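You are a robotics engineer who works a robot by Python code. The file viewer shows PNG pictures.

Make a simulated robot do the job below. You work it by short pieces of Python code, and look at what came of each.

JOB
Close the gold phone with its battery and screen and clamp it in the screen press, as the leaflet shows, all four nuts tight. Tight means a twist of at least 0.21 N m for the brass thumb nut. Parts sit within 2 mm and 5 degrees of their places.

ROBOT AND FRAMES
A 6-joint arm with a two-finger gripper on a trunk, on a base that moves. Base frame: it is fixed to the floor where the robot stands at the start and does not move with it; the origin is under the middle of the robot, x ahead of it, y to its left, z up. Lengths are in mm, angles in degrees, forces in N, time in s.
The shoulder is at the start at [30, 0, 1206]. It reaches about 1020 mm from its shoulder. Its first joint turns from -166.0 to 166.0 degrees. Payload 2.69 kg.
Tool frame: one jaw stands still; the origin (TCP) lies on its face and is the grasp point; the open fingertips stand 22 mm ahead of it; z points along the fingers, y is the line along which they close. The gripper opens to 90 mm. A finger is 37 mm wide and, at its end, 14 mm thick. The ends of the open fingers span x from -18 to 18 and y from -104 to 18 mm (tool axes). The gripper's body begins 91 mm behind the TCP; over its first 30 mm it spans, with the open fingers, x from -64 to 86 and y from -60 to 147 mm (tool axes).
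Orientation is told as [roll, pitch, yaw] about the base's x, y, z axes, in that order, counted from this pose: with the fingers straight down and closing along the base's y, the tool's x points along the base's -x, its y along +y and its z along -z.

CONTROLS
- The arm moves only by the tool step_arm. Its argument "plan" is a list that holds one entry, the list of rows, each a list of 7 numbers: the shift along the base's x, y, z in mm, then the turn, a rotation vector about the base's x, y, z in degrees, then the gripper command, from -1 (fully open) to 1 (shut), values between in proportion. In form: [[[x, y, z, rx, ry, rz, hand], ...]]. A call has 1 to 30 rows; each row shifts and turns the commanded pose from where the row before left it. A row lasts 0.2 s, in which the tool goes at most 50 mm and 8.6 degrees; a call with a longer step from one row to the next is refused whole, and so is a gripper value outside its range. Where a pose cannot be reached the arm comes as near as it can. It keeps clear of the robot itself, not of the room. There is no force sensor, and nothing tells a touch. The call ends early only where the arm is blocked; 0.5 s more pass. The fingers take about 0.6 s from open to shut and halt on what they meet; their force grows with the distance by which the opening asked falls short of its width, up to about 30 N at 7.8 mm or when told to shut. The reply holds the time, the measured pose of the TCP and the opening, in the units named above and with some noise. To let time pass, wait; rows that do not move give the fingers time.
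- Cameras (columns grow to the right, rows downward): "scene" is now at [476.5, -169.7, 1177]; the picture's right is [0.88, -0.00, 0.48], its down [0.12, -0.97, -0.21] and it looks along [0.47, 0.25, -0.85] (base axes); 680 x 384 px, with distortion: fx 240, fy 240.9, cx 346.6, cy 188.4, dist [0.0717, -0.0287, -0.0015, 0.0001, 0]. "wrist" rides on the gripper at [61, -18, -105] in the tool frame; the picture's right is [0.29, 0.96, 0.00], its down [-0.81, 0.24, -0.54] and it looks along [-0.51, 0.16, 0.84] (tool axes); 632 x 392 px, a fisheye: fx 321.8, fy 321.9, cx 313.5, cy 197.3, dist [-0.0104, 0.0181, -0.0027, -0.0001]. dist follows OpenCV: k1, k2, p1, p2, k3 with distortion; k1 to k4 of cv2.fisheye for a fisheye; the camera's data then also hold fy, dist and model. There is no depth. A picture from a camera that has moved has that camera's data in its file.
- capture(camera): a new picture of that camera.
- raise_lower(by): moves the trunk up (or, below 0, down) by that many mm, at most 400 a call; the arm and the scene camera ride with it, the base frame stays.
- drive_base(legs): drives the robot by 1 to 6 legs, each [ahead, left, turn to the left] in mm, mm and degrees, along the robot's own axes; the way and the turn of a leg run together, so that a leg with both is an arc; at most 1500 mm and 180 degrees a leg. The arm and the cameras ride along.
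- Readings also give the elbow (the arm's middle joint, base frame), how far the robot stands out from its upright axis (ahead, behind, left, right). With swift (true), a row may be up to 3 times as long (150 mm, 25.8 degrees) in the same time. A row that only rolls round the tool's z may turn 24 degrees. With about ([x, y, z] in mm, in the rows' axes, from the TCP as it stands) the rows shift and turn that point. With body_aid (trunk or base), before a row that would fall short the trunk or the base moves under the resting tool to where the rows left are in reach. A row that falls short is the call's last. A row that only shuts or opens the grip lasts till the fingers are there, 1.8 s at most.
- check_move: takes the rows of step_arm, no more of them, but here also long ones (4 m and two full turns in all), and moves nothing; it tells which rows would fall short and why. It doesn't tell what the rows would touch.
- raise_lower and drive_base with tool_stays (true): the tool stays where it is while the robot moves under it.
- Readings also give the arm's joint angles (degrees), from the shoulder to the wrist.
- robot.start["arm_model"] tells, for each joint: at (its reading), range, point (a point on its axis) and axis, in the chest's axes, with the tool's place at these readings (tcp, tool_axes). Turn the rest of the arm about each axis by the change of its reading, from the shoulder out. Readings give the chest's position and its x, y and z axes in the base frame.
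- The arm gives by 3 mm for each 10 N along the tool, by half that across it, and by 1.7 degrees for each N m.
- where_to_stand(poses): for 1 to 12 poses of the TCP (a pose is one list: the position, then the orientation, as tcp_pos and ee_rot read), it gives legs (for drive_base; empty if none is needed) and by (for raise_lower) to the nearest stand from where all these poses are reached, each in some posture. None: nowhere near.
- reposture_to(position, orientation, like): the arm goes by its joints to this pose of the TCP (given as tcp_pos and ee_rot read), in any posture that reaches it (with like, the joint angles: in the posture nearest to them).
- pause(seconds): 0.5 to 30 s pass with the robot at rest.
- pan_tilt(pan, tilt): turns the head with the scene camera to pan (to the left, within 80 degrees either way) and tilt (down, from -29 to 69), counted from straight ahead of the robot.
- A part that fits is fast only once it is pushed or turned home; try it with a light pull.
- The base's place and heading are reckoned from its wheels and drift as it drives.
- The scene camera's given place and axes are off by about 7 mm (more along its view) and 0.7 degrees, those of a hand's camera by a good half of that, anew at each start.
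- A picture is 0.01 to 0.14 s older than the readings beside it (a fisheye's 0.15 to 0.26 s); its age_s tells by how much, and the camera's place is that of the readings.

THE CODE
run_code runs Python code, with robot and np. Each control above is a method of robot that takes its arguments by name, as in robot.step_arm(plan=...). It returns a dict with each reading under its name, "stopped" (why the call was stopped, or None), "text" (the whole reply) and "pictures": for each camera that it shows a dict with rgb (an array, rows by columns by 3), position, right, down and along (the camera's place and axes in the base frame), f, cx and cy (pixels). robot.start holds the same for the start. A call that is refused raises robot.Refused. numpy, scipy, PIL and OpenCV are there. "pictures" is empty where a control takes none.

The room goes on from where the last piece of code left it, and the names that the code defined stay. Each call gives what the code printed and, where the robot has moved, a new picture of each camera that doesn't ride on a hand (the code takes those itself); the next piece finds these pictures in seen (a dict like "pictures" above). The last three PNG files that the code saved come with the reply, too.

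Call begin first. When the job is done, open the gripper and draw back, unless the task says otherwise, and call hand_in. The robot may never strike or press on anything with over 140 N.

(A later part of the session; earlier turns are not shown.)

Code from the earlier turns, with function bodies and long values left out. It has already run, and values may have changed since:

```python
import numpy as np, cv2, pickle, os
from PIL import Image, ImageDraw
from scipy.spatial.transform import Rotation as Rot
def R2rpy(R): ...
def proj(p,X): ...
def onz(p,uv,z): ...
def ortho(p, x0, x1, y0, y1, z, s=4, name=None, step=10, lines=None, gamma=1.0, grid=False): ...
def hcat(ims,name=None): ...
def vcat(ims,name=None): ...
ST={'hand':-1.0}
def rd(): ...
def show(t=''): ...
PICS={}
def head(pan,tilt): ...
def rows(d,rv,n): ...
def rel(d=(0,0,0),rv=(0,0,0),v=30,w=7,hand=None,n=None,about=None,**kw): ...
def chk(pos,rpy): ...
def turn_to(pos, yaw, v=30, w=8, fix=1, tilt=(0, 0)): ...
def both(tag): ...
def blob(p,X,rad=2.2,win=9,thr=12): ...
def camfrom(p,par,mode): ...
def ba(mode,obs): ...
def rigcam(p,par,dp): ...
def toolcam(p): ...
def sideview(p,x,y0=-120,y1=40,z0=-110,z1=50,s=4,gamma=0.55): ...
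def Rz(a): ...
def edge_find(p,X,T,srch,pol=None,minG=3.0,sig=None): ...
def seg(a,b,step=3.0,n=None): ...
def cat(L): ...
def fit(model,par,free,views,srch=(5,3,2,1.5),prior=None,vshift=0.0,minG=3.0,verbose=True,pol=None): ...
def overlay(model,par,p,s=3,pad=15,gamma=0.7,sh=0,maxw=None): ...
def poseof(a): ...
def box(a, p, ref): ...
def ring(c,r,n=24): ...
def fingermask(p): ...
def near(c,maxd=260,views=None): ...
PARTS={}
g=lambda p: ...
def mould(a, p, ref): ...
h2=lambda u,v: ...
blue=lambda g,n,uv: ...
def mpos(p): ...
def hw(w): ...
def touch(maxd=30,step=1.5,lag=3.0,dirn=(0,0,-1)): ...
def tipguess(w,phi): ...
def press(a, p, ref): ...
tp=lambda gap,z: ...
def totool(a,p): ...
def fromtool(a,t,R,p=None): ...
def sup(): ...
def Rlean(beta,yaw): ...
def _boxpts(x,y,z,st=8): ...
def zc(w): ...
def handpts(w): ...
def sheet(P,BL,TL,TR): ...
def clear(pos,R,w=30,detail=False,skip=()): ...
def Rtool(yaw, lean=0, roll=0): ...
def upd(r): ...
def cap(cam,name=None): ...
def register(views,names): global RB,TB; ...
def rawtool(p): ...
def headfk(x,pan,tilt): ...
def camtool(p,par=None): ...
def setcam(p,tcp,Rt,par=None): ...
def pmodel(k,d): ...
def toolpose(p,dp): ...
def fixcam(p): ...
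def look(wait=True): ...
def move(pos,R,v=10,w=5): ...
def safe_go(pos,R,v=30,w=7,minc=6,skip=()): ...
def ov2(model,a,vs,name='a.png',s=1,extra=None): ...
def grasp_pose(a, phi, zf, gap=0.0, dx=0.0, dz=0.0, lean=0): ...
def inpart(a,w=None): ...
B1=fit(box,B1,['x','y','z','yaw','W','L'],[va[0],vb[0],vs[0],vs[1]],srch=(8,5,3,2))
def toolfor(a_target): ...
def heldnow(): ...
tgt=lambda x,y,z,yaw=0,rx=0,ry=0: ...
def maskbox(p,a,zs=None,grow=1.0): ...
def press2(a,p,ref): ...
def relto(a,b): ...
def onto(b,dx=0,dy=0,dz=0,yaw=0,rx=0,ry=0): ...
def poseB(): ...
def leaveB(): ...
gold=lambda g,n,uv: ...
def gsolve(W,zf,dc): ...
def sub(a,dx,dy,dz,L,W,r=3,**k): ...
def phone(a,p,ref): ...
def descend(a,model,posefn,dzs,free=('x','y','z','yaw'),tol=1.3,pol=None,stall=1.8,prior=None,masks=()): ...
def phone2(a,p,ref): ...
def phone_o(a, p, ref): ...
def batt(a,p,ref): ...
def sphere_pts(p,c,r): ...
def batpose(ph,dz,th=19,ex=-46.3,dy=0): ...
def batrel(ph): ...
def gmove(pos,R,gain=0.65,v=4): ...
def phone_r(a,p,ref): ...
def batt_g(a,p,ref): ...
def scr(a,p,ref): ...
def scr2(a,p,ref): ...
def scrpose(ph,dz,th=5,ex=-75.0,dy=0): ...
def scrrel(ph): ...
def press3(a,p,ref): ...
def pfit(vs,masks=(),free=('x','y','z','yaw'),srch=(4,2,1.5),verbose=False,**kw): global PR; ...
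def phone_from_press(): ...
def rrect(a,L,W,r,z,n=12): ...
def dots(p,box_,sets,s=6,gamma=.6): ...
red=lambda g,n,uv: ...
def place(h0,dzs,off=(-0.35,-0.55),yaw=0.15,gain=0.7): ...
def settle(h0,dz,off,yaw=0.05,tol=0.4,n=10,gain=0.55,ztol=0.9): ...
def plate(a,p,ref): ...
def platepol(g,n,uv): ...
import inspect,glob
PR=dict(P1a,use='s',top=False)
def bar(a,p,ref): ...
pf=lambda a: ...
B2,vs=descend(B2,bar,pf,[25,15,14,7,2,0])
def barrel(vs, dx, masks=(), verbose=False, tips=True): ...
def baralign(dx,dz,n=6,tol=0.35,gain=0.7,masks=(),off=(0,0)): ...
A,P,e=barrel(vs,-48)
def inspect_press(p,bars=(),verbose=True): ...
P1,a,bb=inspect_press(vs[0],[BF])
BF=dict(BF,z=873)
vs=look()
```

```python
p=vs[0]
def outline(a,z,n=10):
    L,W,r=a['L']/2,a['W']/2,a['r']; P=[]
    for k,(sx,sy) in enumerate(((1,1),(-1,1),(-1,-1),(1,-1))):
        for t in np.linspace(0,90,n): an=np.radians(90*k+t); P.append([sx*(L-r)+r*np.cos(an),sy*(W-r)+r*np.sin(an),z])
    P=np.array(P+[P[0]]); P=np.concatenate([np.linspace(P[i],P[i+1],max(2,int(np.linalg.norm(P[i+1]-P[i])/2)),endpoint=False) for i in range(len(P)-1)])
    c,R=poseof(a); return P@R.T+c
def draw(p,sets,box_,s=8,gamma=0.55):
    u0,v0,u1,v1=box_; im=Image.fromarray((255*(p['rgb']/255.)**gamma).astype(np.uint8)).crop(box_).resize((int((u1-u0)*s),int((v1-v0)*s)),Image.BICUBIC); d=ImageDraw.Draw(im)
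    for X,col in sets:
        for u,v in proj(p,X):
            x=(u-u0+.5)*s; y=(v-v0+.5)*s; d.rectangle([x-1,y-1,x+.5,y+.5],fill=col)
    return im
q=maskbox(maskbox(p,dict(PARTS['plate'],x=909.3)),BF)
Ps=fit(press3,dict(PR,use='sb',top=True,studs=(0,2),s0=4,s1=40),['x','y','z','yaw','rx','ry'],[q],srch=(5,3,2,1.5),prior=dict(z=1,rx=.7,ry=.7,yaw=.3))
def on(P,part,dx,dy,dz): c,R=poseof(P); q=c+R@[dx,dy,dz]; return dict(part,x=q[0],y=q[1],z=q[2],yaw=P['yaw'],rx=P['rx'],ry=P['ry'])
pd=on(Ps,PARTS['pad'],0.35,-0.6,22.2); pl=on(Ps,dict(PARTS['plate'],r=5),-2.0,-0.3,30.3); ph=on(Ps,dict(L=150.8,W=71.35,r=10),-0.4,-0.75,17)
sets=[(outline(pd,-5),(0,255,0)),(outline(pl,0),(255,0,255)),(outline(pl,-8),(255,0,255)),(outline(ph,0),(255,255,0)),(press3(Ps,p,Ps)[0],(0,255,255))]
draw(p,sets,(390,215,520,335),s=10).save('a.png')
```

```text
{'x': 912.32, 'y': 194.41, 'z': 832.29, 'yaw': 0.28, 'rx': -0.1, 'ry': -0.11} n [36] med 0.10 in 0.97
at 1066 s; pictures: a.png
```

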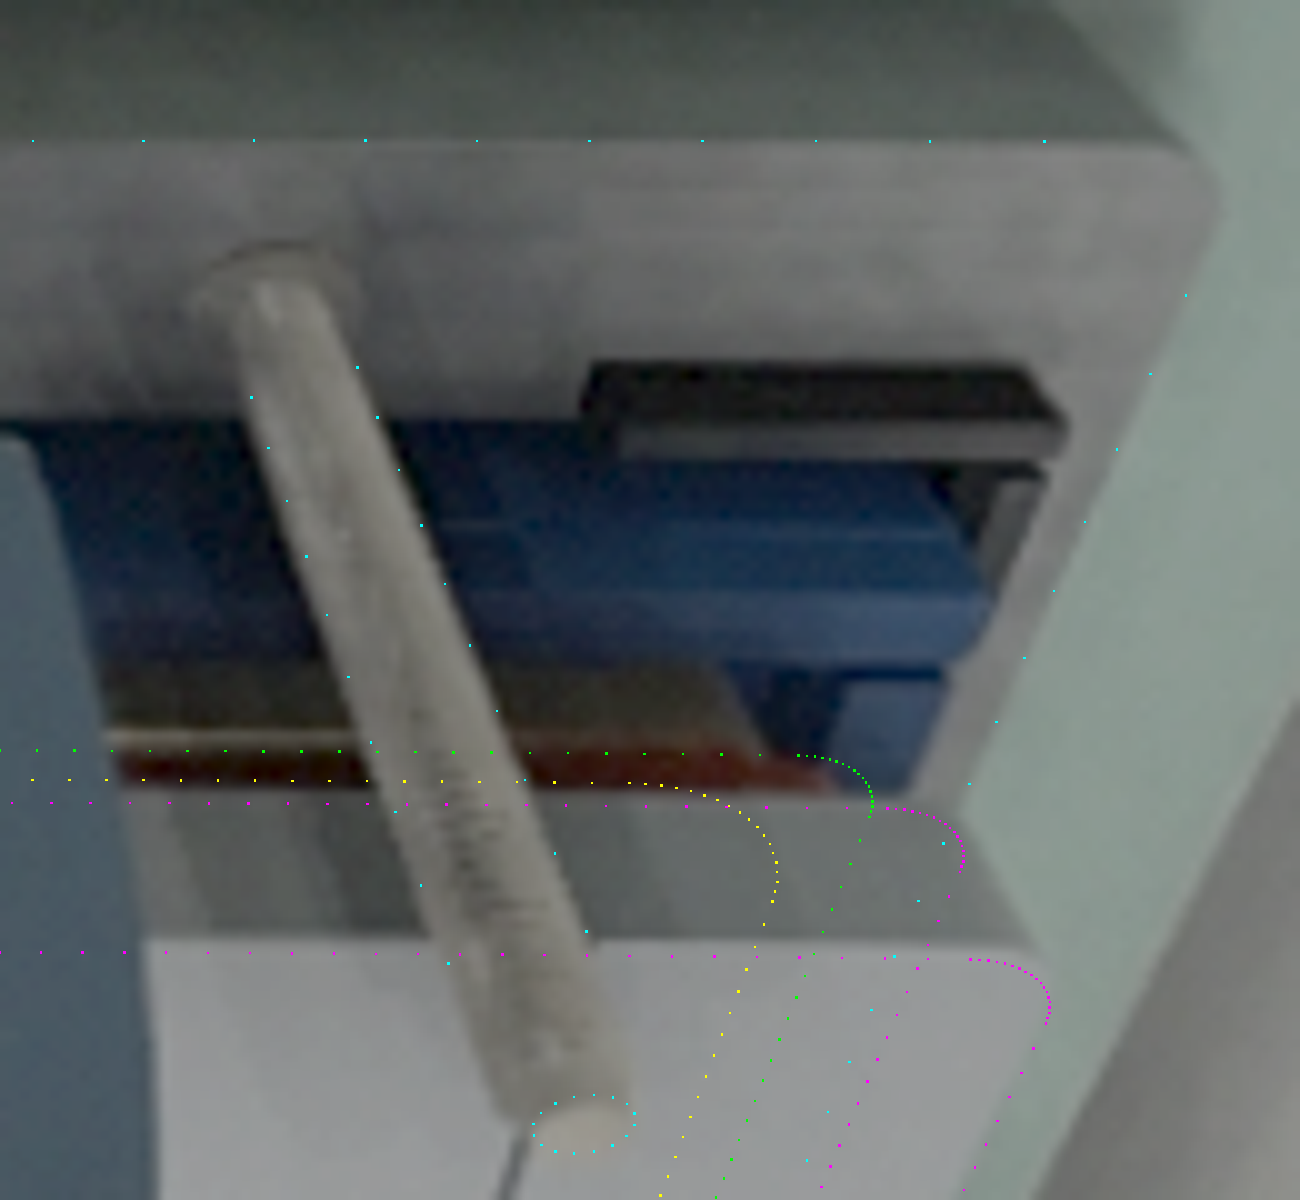

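```python
pR=p; PsR=Ps
print(list(PICS.keys()))
safe_go([911,282,900],Rtool(0),v=15); safe_go([785,272,900],Rtool(0),v=20)
print(clear([785,272,858],Rtool(0),6,detail=True))
safe_go([785,272,858],Rtool(0),v=10)
vs=look(); p=vs[0]
q=maskbox(maskbox(p,dict(PARTS['plate'],x=909.3)),BF)
Ps=fit(press3,dict(PR,use='sb',top=True,studs=(0,2),s0=4,s1=28),['x','y','z','yaw','rx','ry'],[q],srch=(5,3,2,1.5),prior=dict(z=1,rx=.7,ry=.7,yaw=.3))
def padsets(Ps,p,dxp=0.35,dxl=-2.0,r=5):
    pd=on(Ps,dict(PARTS['pad'],r=r),dxp,-0.6,22.2); pl=on(Ps,dict(PARTS['plate'],r=5),dxl,-0.3,30.3); ph=on(Ps,dict(L=150.8,W=71.35,r=10),-0.4,-0.75,17)
    return [(outline(pd,-5),(0,255,0)),(outline(pl,0),(255,0,255)),(outline(pl,-8),(255,0,255)),(outline(ph,-6),(255,255,0)),(press3(Ps,p,Ps)[0],(0,255,255))]
draw(p,padsets(Ps,p),(365,215,525,345),s=8).save('a.png')
```

```text
['sc0', 'wc0', 'sc1', 'wc1', 'sc2', 'wc2', 'sc3', 'wc3', 'sc4', 'wc4', 'sc5', 'wc5', 'sc6', 'wc6', 'sc7', 'wc7', 'sc8', 'wc8', 'sc9', 'wc9', 'sc10', 'wc10', 'sc11', 'wc11', 'sc12', 'wc12', 'sc13', 'wc13', 'sc14', 'wc14', 'sc15', 'wc15', 'sc16', 'wc16', 'sc17', 'wc17', 'st_scr', 'wt_scr', 'st_mould', 'wt_mould', 'st_bat', 'wt_bat', 'st_gap', 'wt_gap', 'st_phone', 'wt_phone', 'st_plate', 'wt_plate', 'st_pad', 'wt_pad', 'st_nuts', 'wt_nuts', 'spb0', 'wpb0', 'spb1', 'wpb1', 'spb2', 'wpb2', 'spb3', 'wpb3', 'spb4', 'wpb4', 'se0', 'we0', 'se1', 'we1', 'se2', 'we2']
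{}
{'x': 911.0, 'y': 195.17, 'z': 832.43, 'yaw': 0.17, 'rx': 0.01, 'ry': 0.09} n [37] med 0.19 in 1.00
at 1071 s; pictures: scene, a.png
```

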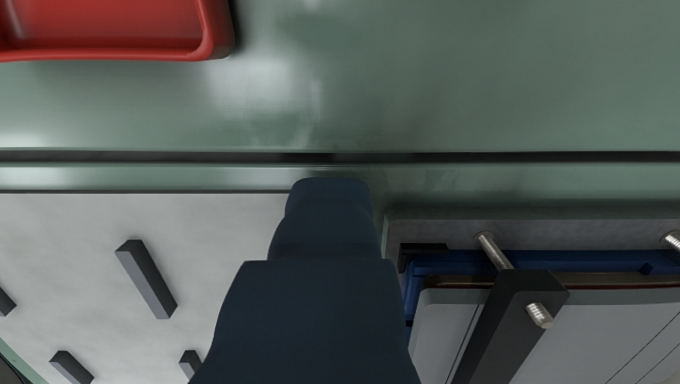

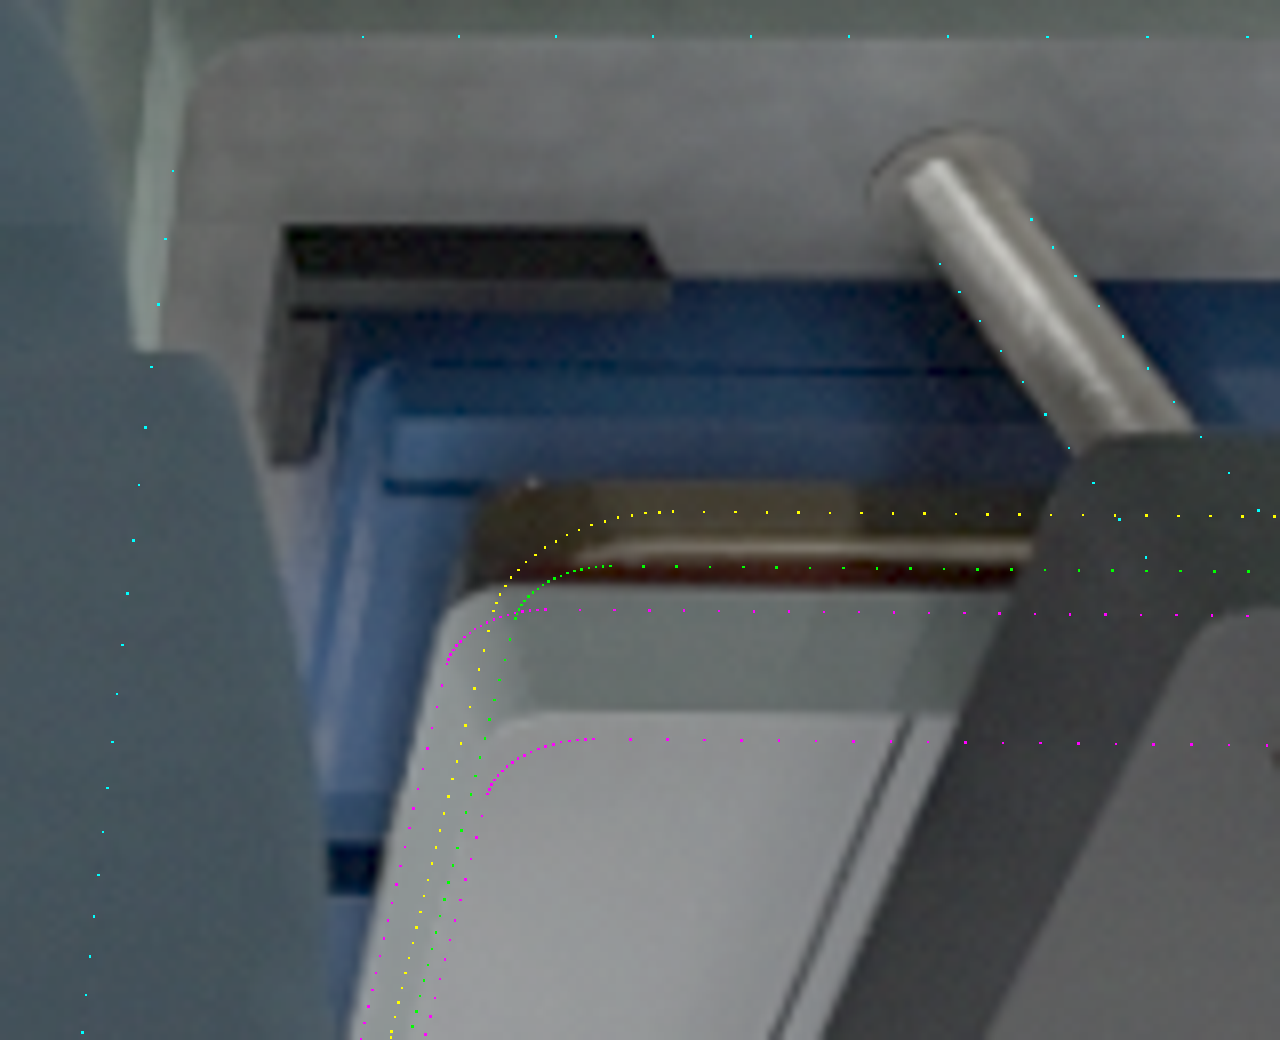

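```python
def avg(cam,n=6):
    ps=[cap(cam) for i in range(n)]; p=dict(ps[0]); p['rgb']=np.mean([x['rgb'].astype(np.float32) for x in ps],0); p.pop('fl',None); return p
pa=avg('scene',8); pF=dict(p,rgb=pa['rgb']); PsF=Ps
def boost(p,box_,s=10,k=3,g=0.45):
    x=(p['rgb']/255.)**g; m=x.mean(2,keepdims=True); x=np.clip(m+(x-m)*k,0,1); u0,v0,u1,v1=box_
    return Image.fromarray((255*x).astype(np.uint8)).crop(box_).resize(((u1-u0)*s,(v1-v0)*s),Image.BICUBIC)
vcat([boost(pF,(400,260,500,310),14),boost(pR,(410,265,510,315),14)],'a.png')
pp=PICS['st_pad']; c=proj(pp,[623.6,-460.9,836.6])[0]; print(c)
Image.fromarray(pp['rgb']).save('b.png')
```

```text
[340.12 230.16]
at 1071 s; pictures: a.png, b.png
```

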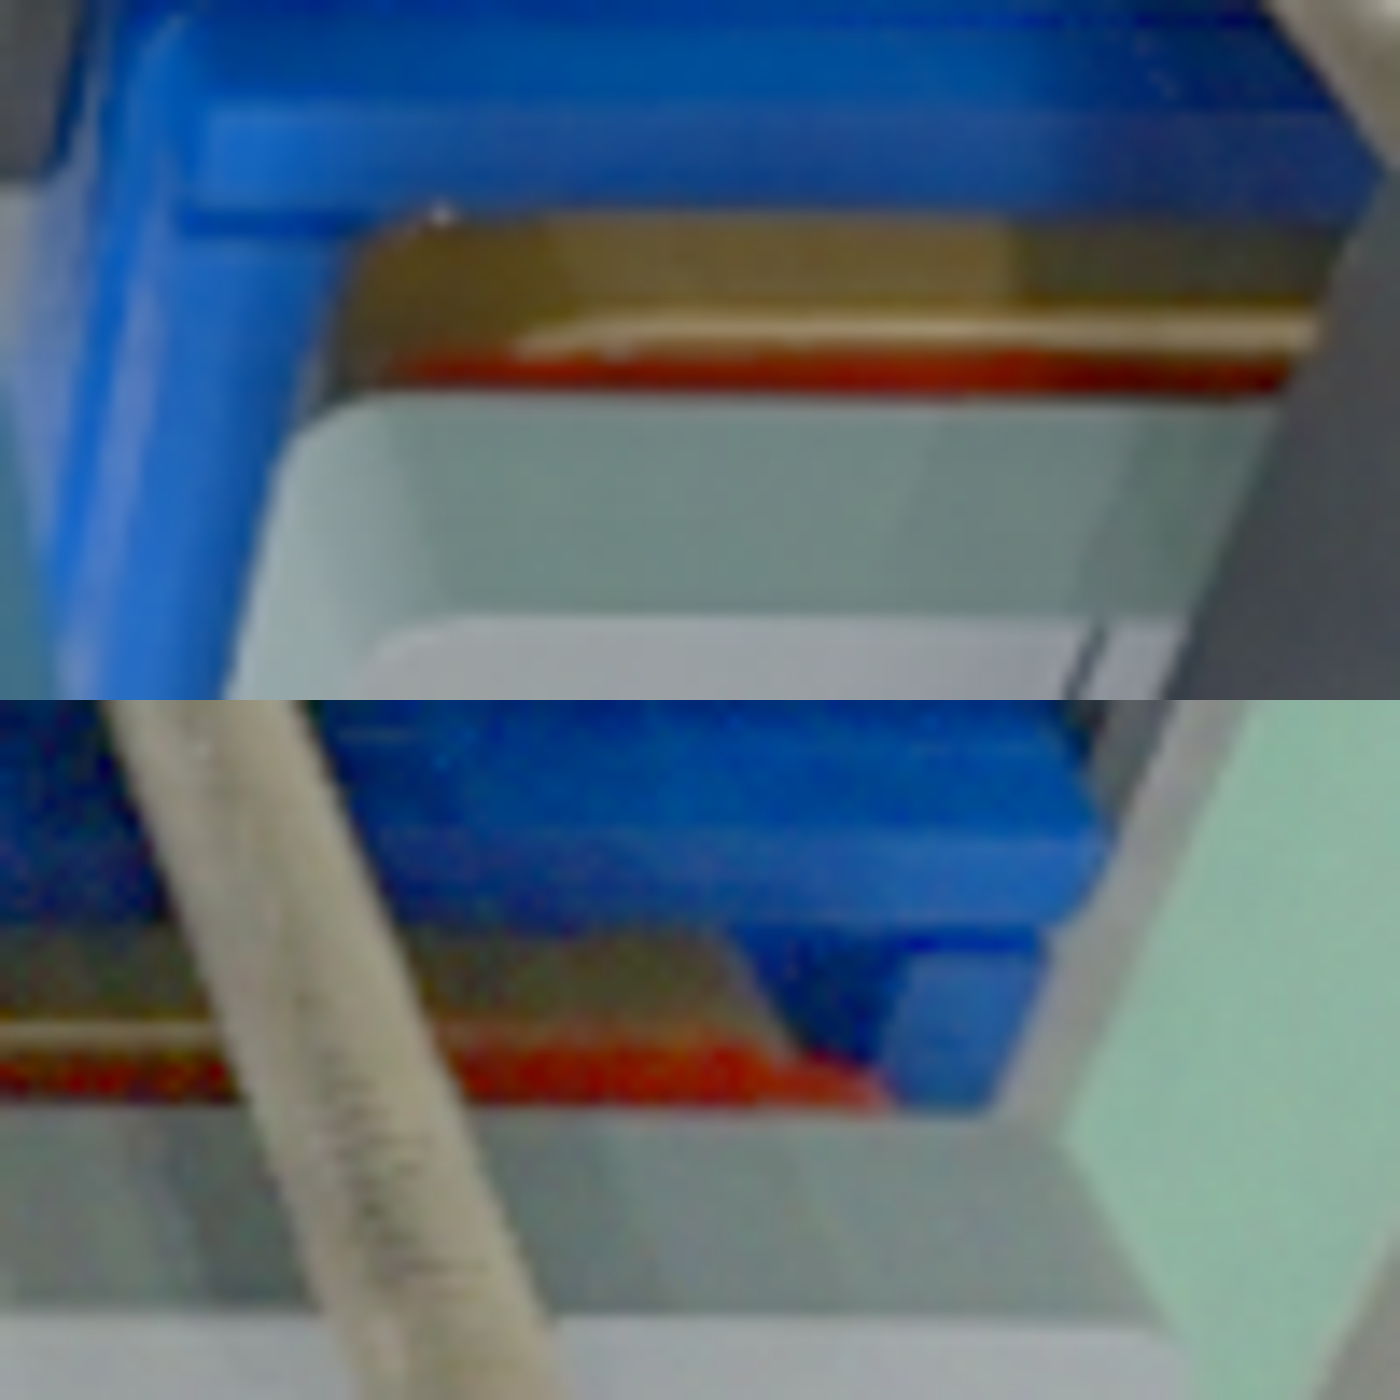

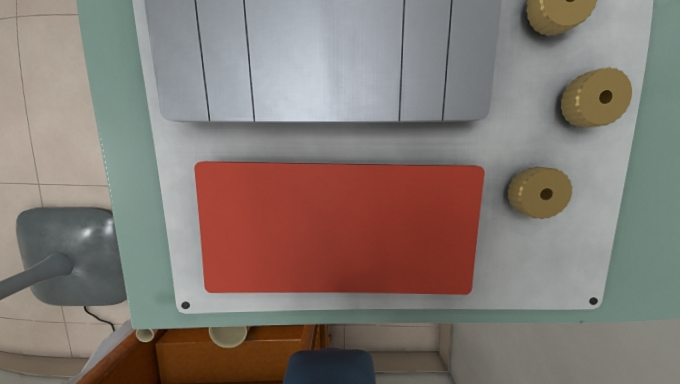

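```python
safe_go([785,272,920],Rtool(0),v=20); head(0,18)
safe_go([650,60,950],Rtool(0)); v1=look()
safe_go([745,-40,900],Rtool(0)); v2=look()
B1=fit(box,dict(B1,L=125.8,W=10,h=20),['x','y','z','yaw'],v2,srch=(6,3,2),prior=dict(z=.5))
hcat([Image.fromarray(p['rgb']) for p in v1],'a.png')
hcat([overlay(box,B1,p,s=1,pad=700) for p in v2],'b.png')
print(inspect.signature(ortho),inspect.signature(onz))
```

```text
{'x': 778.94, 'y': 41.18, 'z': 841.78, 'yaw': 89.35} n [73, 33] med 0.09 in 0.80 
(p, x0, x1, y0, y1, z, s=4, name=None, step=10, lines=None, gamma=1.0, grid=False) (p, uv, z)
at 1079 s; pictures: scene, a.png, b.png
```

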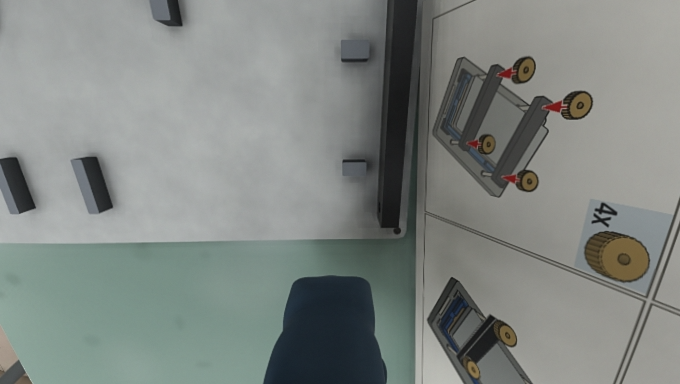

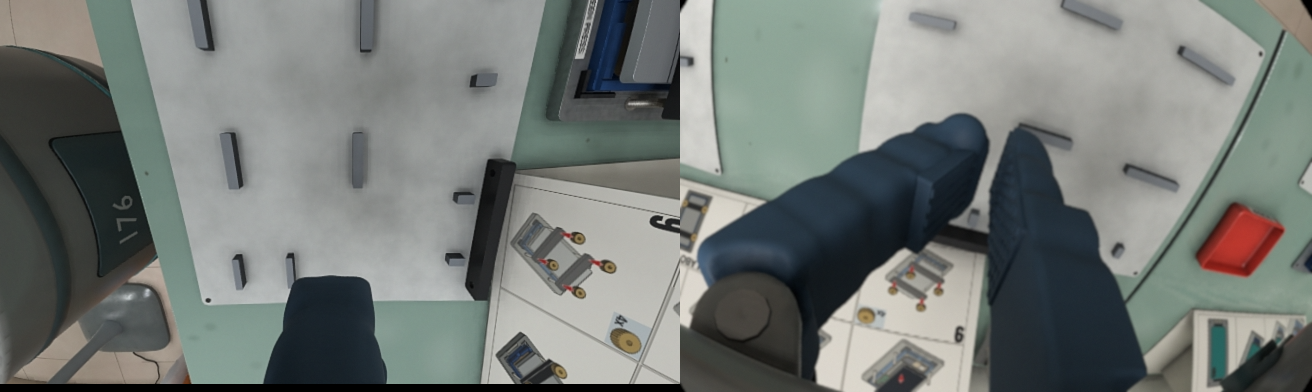

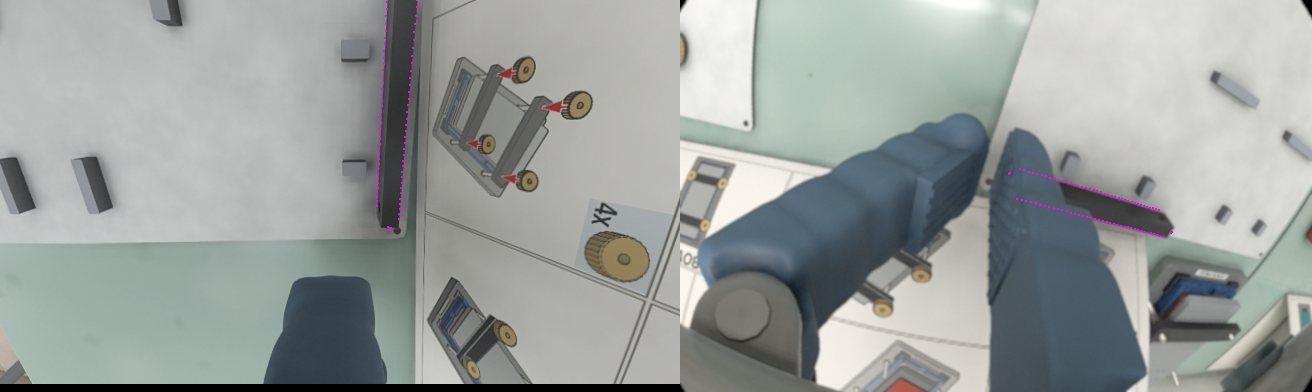

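```python
Rp=Rtool(0,-3,8)
def tipat(tip,R): return np.array(tip,float)-R@[0,0,22]
for v_ in(-45,0,45): print(clear(tipat([775,v_,834],Rp),Rp,6,detail=True))
safe_go(tipat([775,-44,870],Rp),Rp,v=15,minc=3)
safe_go(tipat([775,-44,834],Rp),Rp,v=8,minc=3)
vs=look()
hcat([overlay(box,B1,p,s=1,pad=700) for p in vs],'b.png')
```

```text
{('fix', 'leaf'): 17, ('mov', 'leaf'): 20}
{('fix', 'leaf'): 14, ('mov', 'leaf'): 17, ('head', 'leaf'): 29}
{('fix', 'leaf'): 10, ('mov', 'leaf'): 14, ('head', 'leaf'): 26}
at 1081 s; pictures: scene, b.png
```

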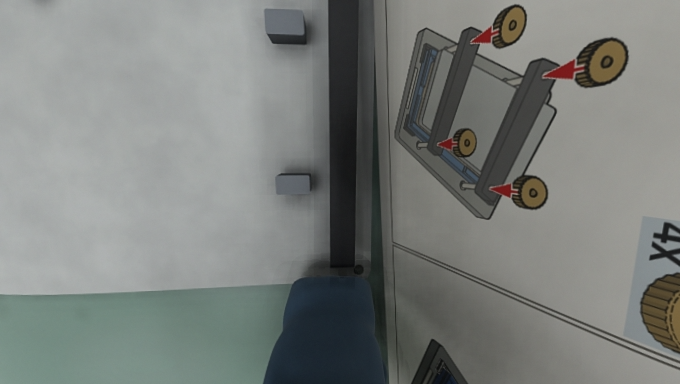

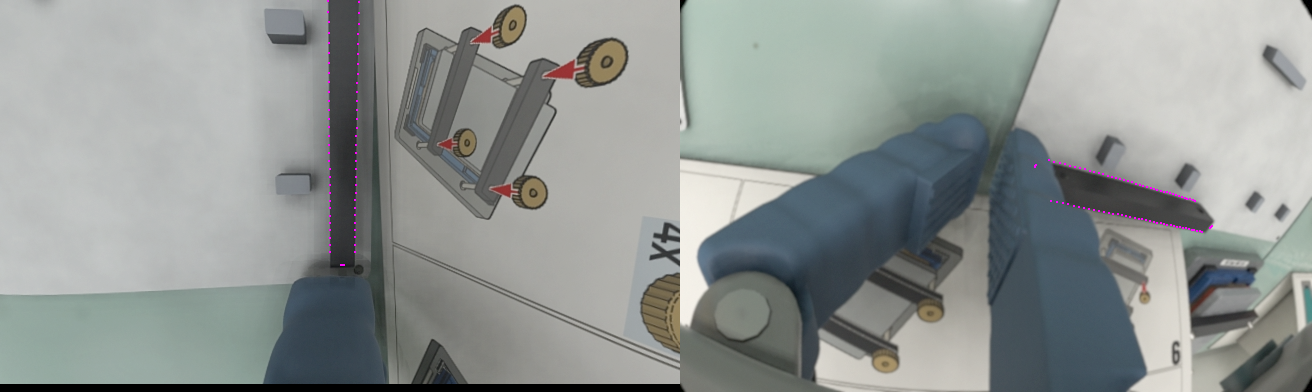

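```python
rel([0,30,0],v=3); show(); va=look()
hcat([Image.fromarray(p['rgb']) for p in va],'a.png')
```

```text
pos [774.85 -17.92 855.19] rpy [ 7.6  -3.1   0.08] w 7.0 q [10.8, 32.3, 0.0, 113.0, 14.5, 33.9, -23.1] t 1083.7
at 1084 s; pictures: scene, a.png
```

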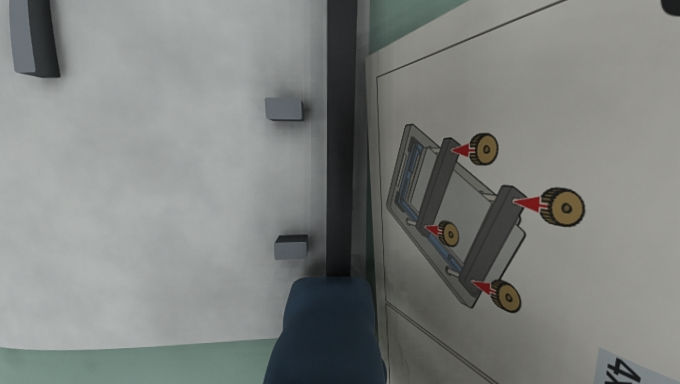

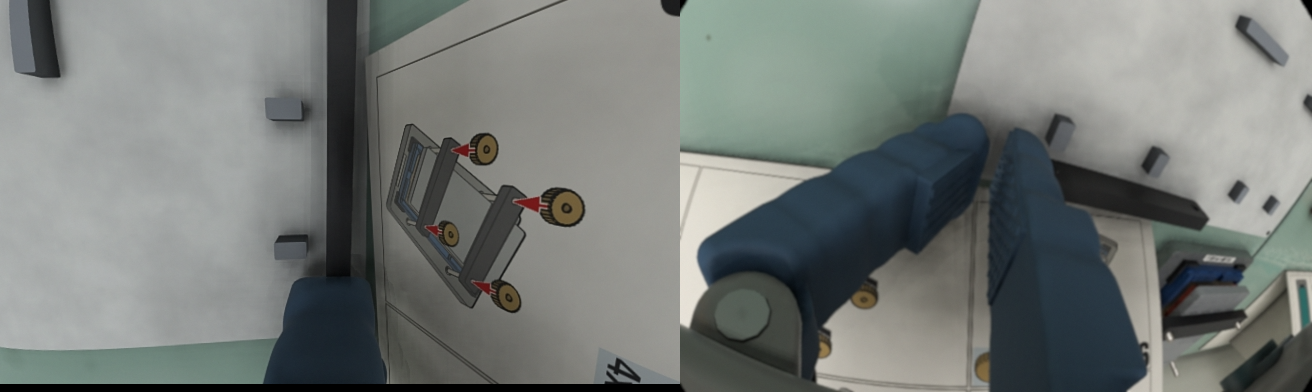

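```python
rel([0,0,2],n=1); rel([0,30,0],v=3); va=look(); rel([0,32,0],v=3); vb=look(); show()
rel([0,-4,0],n=2); rel([-5,0,40],v=10)
safe_go([730,80,915],Rtool(0)); safe_go([740,125,915],Rtool(90))
vs=look()
hcat([Image.fromarray(p['rgb']) for p in (va[0],vb[0])],'a.png')
hcat([Image.fromarray(p['rgb']) for p in vs],'b.png')
```

```text
pos [771.41  45.08 855.88] rpy [ 7.6  -3.1   0.08] w 7.0 q [3.6, 31.2, 0.0, 114.9, 14.8, 32.0, -16.4] t 1089.7
at 1097 s; pictures: scene, a.png, b.png
```

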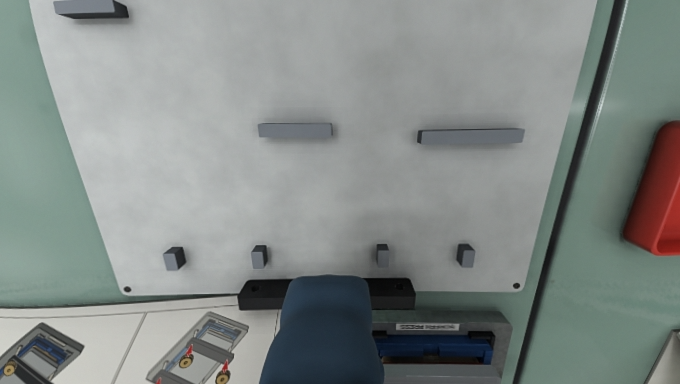

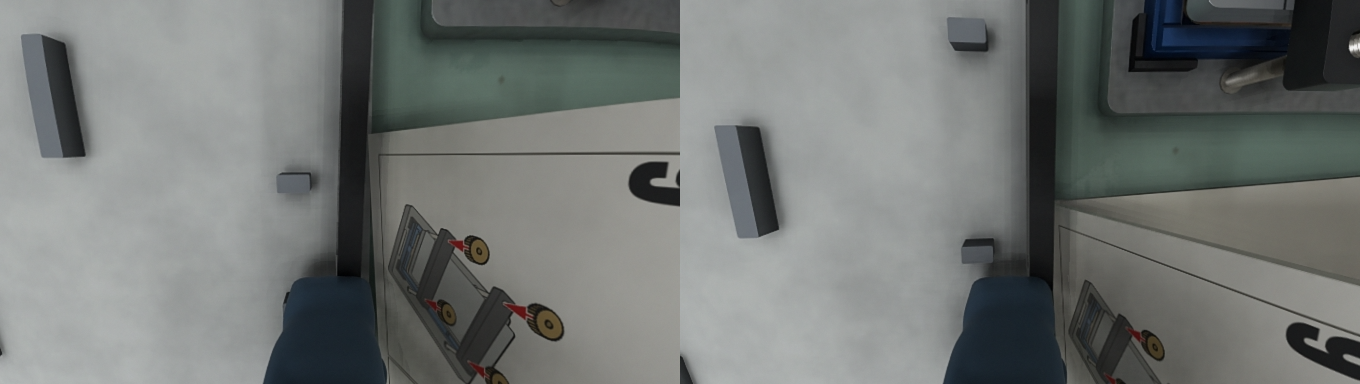

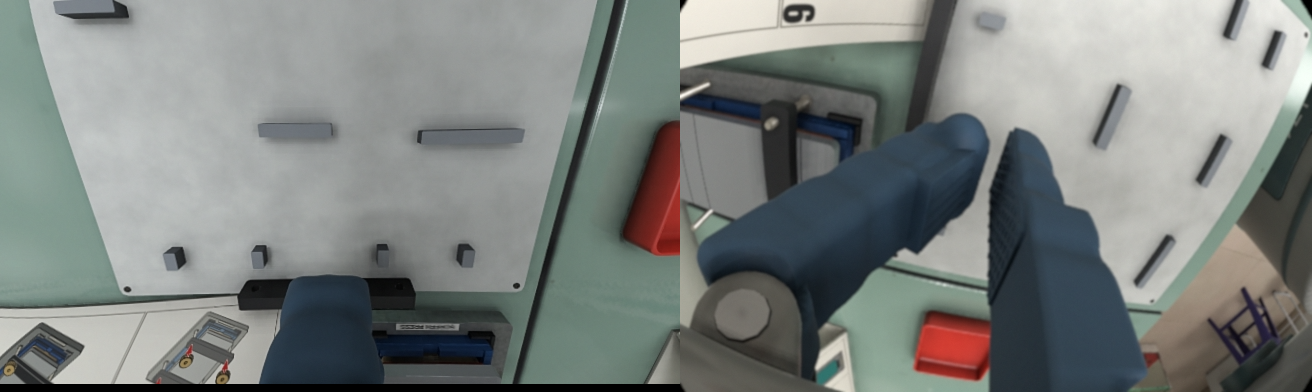

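```python
B1=fit(box,dict(B1,x=781,y=122,z=842.5),['x','y','z','yaw'],vs,srch=(8,5,3,2),prior=dict(z=.5))
for nm,p_,uvs in (('v1',v1[0],[(226,133),(233,189),(357,132),(357,185),(201,50),(366,50)]),('vs',vs[0],[(259,131),(331,130),(423,137),(523,135)])):
    print(nm,[onz(p_,np.array(uv,float),831.3).round(1).ravel()[:2].tolist() for uv in uvs])
rel(hand=hw(19),n=3)
phi=6; zf=4.5
pf=lambda a:grasp_pose(a,phi,zf,gap=1.0)
pos,R=pf(B1); print(pos,clear(pos,R,19,detail=True))
safe_go(pos+[0,0,40],R)
B1,vs=descend(B1,box,pf,[30,22])
hcat([overlay(box,B1,p,s=1,pad=700) for p in vs],'b.png')
```

```text
{'x': 785.82, 'y': 120.68, 'z': 842.66, 'yaw': 89.86} n [28, 49] med 0.21 in 0.91 
v1 [[569.3, 124.9], [567.5, 81.0], [667.4, 125.6], [667.8, 83.4], [562.4, 178.4], [673.0, 179.4]]
vs [[668.4, 81.7], [667.9, 125.1], [672.8, 181.2], [672.9, 240.0]]
[780.29 120.69 847.13] {('fix', 'leaf'): 22, ('mov', 'leaf'): 10, ('body', 'leaf'): 0, ('cam', 'leaf'): 19}
30 err [0.33 1.11 1.81] fixtip [1.1, 7.5, 14.4] capsule [1.1, -19.8, 25.0] relrot [6.0, -0.1, 0.0] 19.0
22 err [ 0.37 -0.85  0.23] fixtip [-0.8, 7.5, 4.8] capsule [-0.8, -19.8, 15.4] relrot [6.0, -0.1, 0.0] 19.0
at 1100 s; pictures: scene, b.png
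```

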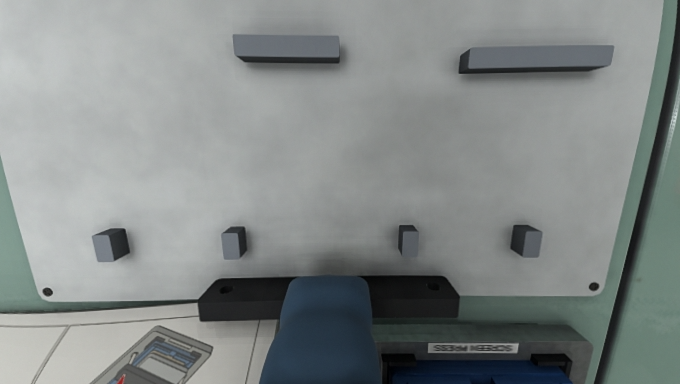

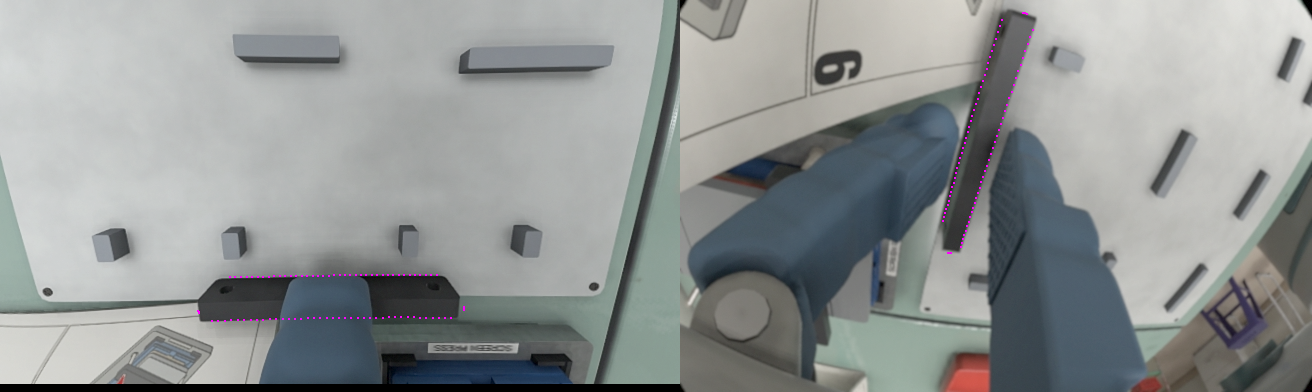

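```python
rel(hand=hw(14.5),n=3)
pf=lambda a:grasp_pose(a,phi,5.0,gap=0.8,dx=9)
pos,R=pf(B1); print(pos,clear(pos,R,15,detail=True))
B1,vs=descend(B1,box,pf,[20,19,12,6,2,0],free=('x','z','yaw'),prior=dict(z=.4,yaw=.2,x=3))
hcat([overlay(box,B1,p,s=1,pad=700) for p in vs],'b.png')
```

```text
[780.52 129.78 847.86] {('fix', 'leaf'): 29, ('mov', 'leaf'): 19, ('body', 'leaf'): 9, ('cam', 'leaf'): 18}
20 err [ 1.22 -1.48  0.05] fixtip [7.5, 6.4, 3.1] capsule [7.5, -16.8, 15.2] relrot [6.1, 0.0, -0.0] 14.8
19 err [0.12 0.45 0.87] fixtip [9.4, 7.5, 3.0] capsule [9.4, -15.7, 15.0] relrot [6.1, 0.0, 0.0] 14.8
12 err [-0.36  0.19 -0.22] fixtip [9.2, 7.8, -5.1] capsule [9.2, -15.3, 7.1] relrot [5.6, 0.0, 0.1] 14.8
6 err [ 0.81 -0.22  0.05] fixtip [8.8, 6.8, -10.8] capsule [8.8, -16.4, 1.2] relrot [6.2, -0.0, 0.1] 14.8
2 err [-0.66 -0.51  0.09] fixtip [8.5, 8.3, -14.8] capsule [8.5, -14.9, -2.8] relrot [6.2, -0.0, 0.1] 14.8
0 err [ 0.29  0.04 -0.25] fixtip [9.1, 7.2, -17.2] capsule [8.9, -16.0, -4.9] relrot [5.7, 0.0, -0.4] 14.8
at 1107 s; pictures: scene, b.png
```

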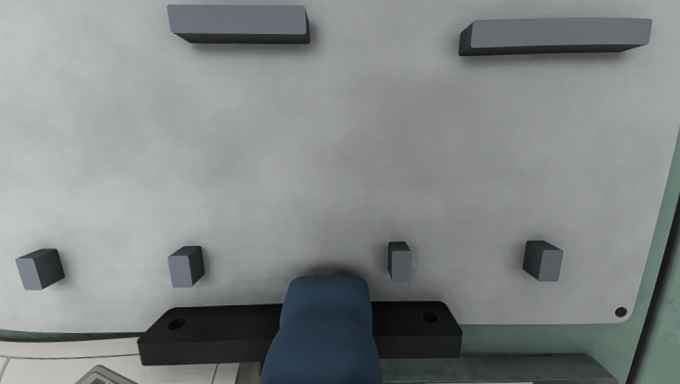

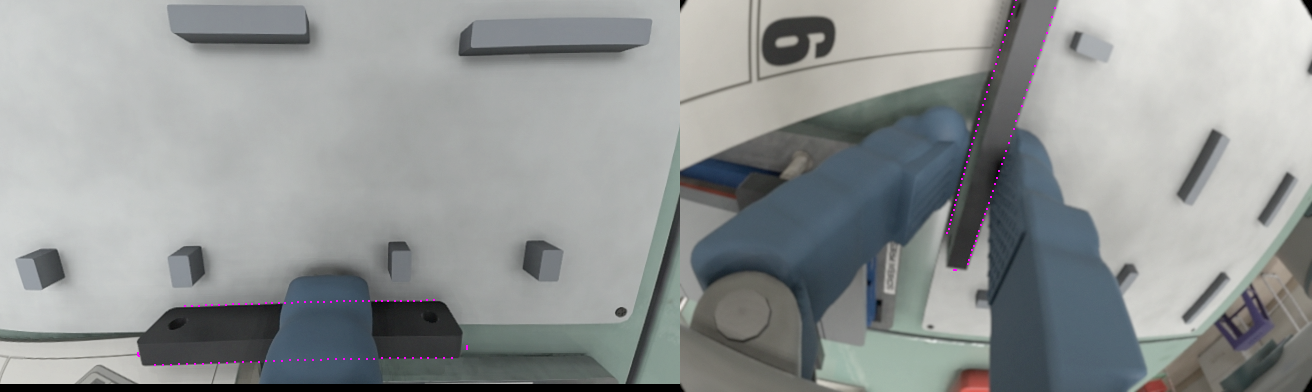

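```python
rel(hand=hw(9),n=4); show(); rel(hand=hw(3),n=4); show()
rel([-3,0,12],v=3); show()
vs=look()
a=fit(box,dict(B1,z=B1['z']+12,x=B1['x']-3.8,both=True),['x','y','z','yaw','rx','ry'],vs,srch=(6,3,2,1.5),minG=1.5)
print(*inpart(a))
hcat([overlay(box,a,p,s=2.2,gamma=0.5) for i,p in enumerate(vs)],'b.png')
```

```text
pos [779.99 130.68 847.39] rpy [ 5.8   0.1  89.48] w 9.0 q [-9.1, 36.8, 0.0, 105.2, 1.3, 43.5, -81.3] t 1107.8
 pos [779.91 130.8  847.39] rpy [ 5.8   0.1  89.48] w 8.7 q [-9.1, 36.8, 0.0, 105.2, 1.3, 43.5, -81.3] t 1108.8
 pos [778.11 128.91 859.19] rpy [ 5.8   0.1  89.48] w 8.7 q [-9.1, 35.4, 0.0, 105.6, 1.3, 44.6, -81.3] t 1110.2
{'x': 782.03, 'y': 120.51, 'z': 854.2, 'yaw': 89.27, 'rx': 0.53, 'ry': 0.23} n [68, 50] med 0.20 in 0.94 
fixtip [8.8, 6.2, -17.4] capsule [8.8, -11.0, -2.4] relrot [5.3, -0.1, 0.2]
at 1111 s; pictures: scene, b.png
```

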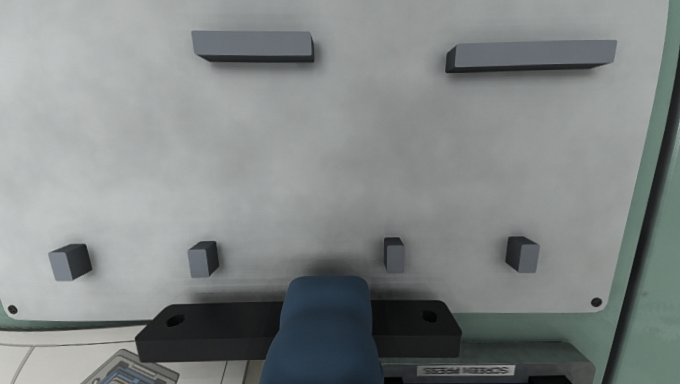

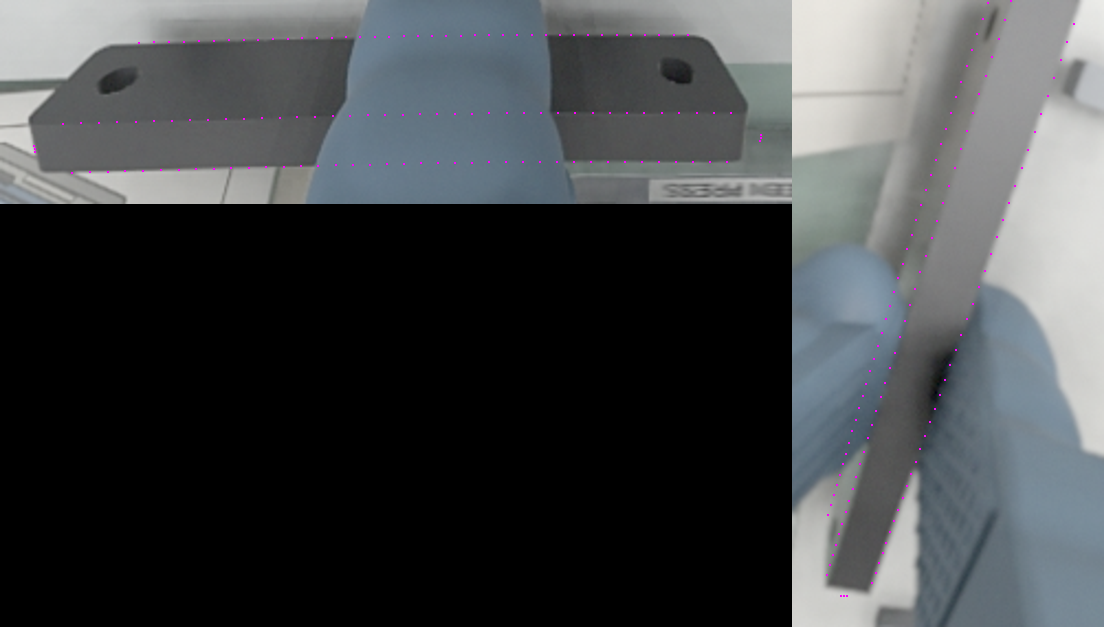

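```python
a=dict(a,y=a['y']-2)
HELD=dict(a=a,tR=totool(a,vs[0]))
safe_go([740,135,900],ST['R'],v=12)
safe_go([660,120,905],Rtool(45,0,5)); safe_go([628,110,900],Rtool(0,0,5))
Rb=Rot.from_euler('x',-33,degrees=True).as_matrix(); c=np.array([618,97,831.3])-Rb@[0,5,-20]
T1=tgt(c[0],c[1],c[2],0,-33,0); pos,R=toolfor(T1); print(pos,R2rpy(R),clear(pos,R,9,detail=True)); print(chk(pos,R2rpy(R)))
safe_go(pos+[0,0,25],R,v=10,w=5); show()
vs=look()
hcat([Image.fromarray(p['rgb']) for p in vs],'a.png')
```

```text
[628.76 109.69 852.33] [-27.73   0.01   0.25] {('head', 'low'): 2}
every row is in reach
 pos [627.22 111.47 879.99] rpy [-27.8   -0.2    0.28] w 8.7 q [-26.6, 23.5, 0.0, 131.1, -36.8, 44.6, 57.3] t 1117.4
at 1118 s; pictures: scene, a.png
```

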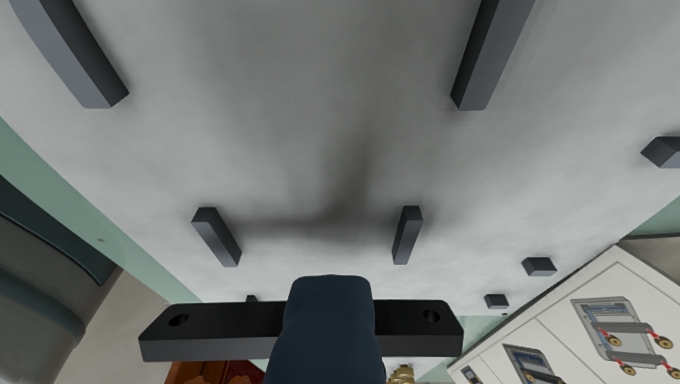

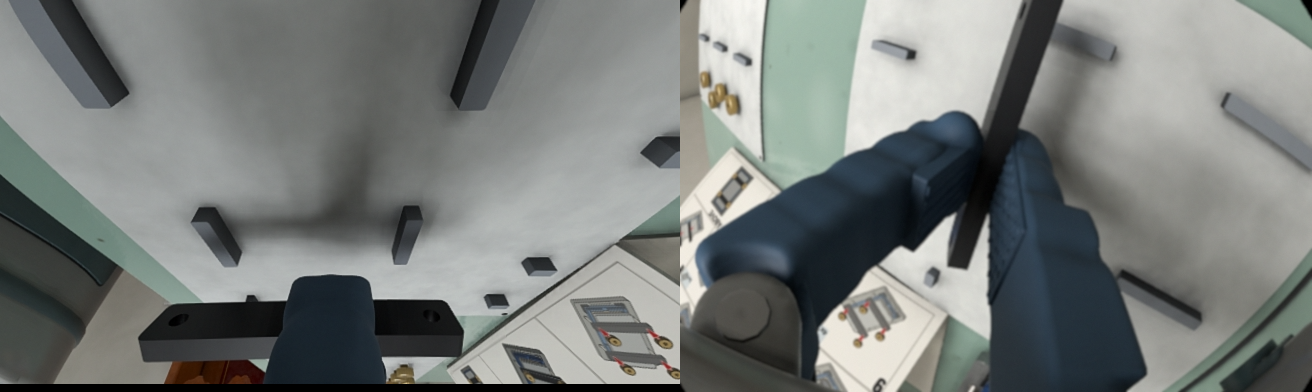

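```python
p=vs[0]
print([onz(p,np.array(uv,float),831.3).round(1).ravel()[:2].tolist() for uv in [(197,222),(230,267),(414,220),(401,264)]])
for dz in (12,5,2,1):
    gmove(pos+[0,0,dz],R,gain=0.9); vs=look(); print(dz,(ST['pos']-pos).round(1))
p=vs[0]
rs=[(outline(dict(x=u_,y=103,z=831.3,yaw=0,L=7,W=44,r=0.1),0,n=2),(0,255,0)) for u_ in(568.4,667.7)]
hcat([draw(p,rs,(100,200,500,384),s=2.5),draw(vs[1],rs,(200,0,500,300),s=2)],'a.png')
```

```text
[[566.4, 123.3], [566.6, 78.6], [667.9, 123.4], [669.0, 79.4]]
12 [-0.4  0.3 11.2]
5 [-0.6 -0.6  4.7]
2 [-0.4 -0.   2.1]
1 [ 0.8 -0.1  0.9]
at 1122 s; pictures: scene, a.png
```

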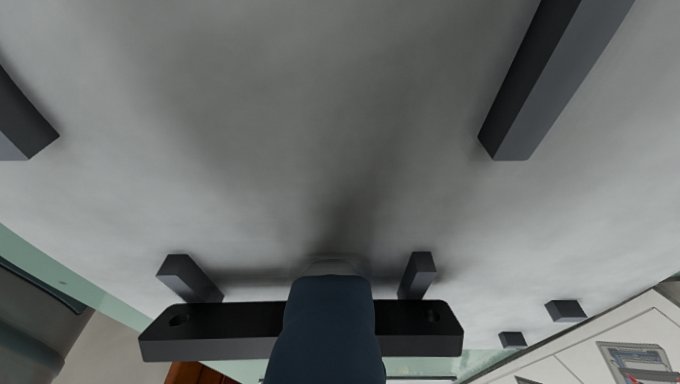

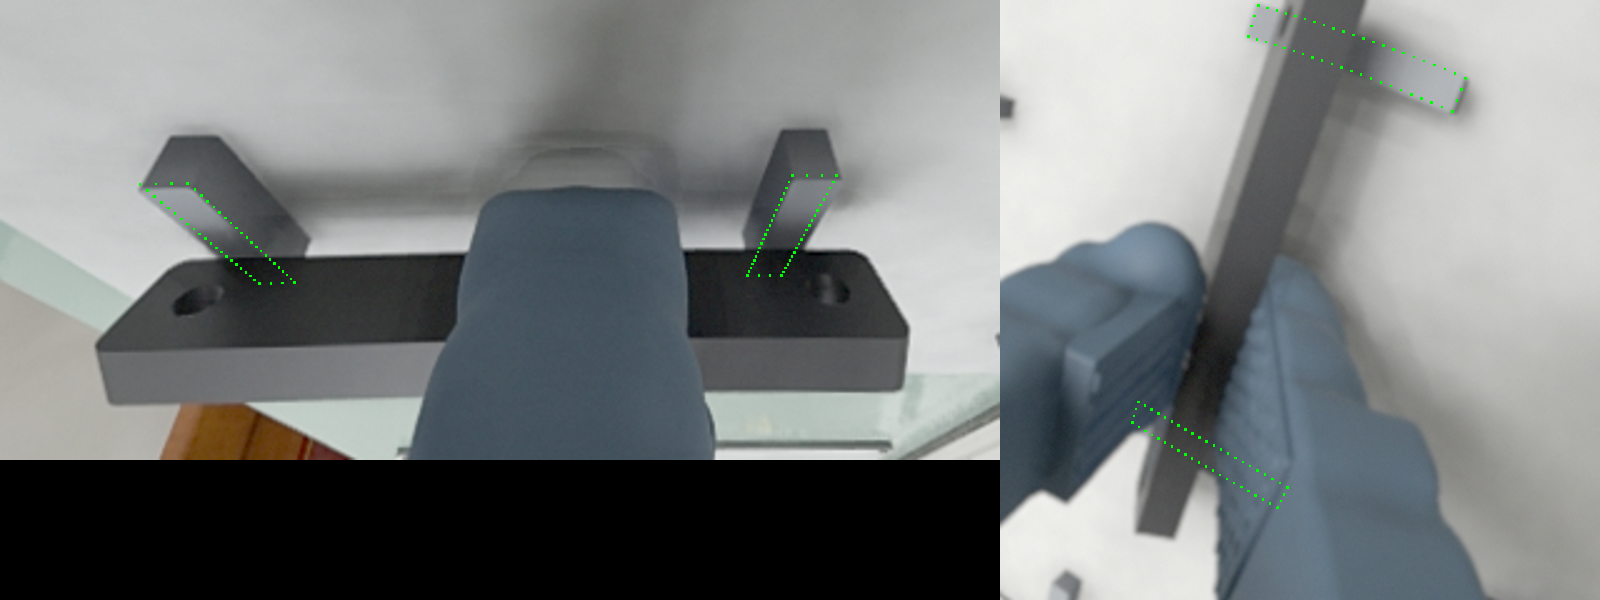

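```python
rel([0,0,-0.6],n=1); rel(hand=hw(12),n=3); rel(hand=hw(36),n=4); va=look()
rel([0,10,0],v=1.5); vb=look(); rel([0,12,0],v=1.5); vc=look()
rel([0,3,35],v=8); safe_go([618,125,900],Rtool(0,0,3))
vs=look()
vcat([hcat([Image.fromarray(v[0]['rgb'][184:]) for v in (va,vb)]),hcat([Image.fromarray(v[0]['rgb'][184:]) for v in (vc,vs)])],'a.png')
Image.fromarray(vs[1]['rgb']).save('b.png')
```

```text
at 1132 s; pictures: scene, a.png, b.png
```

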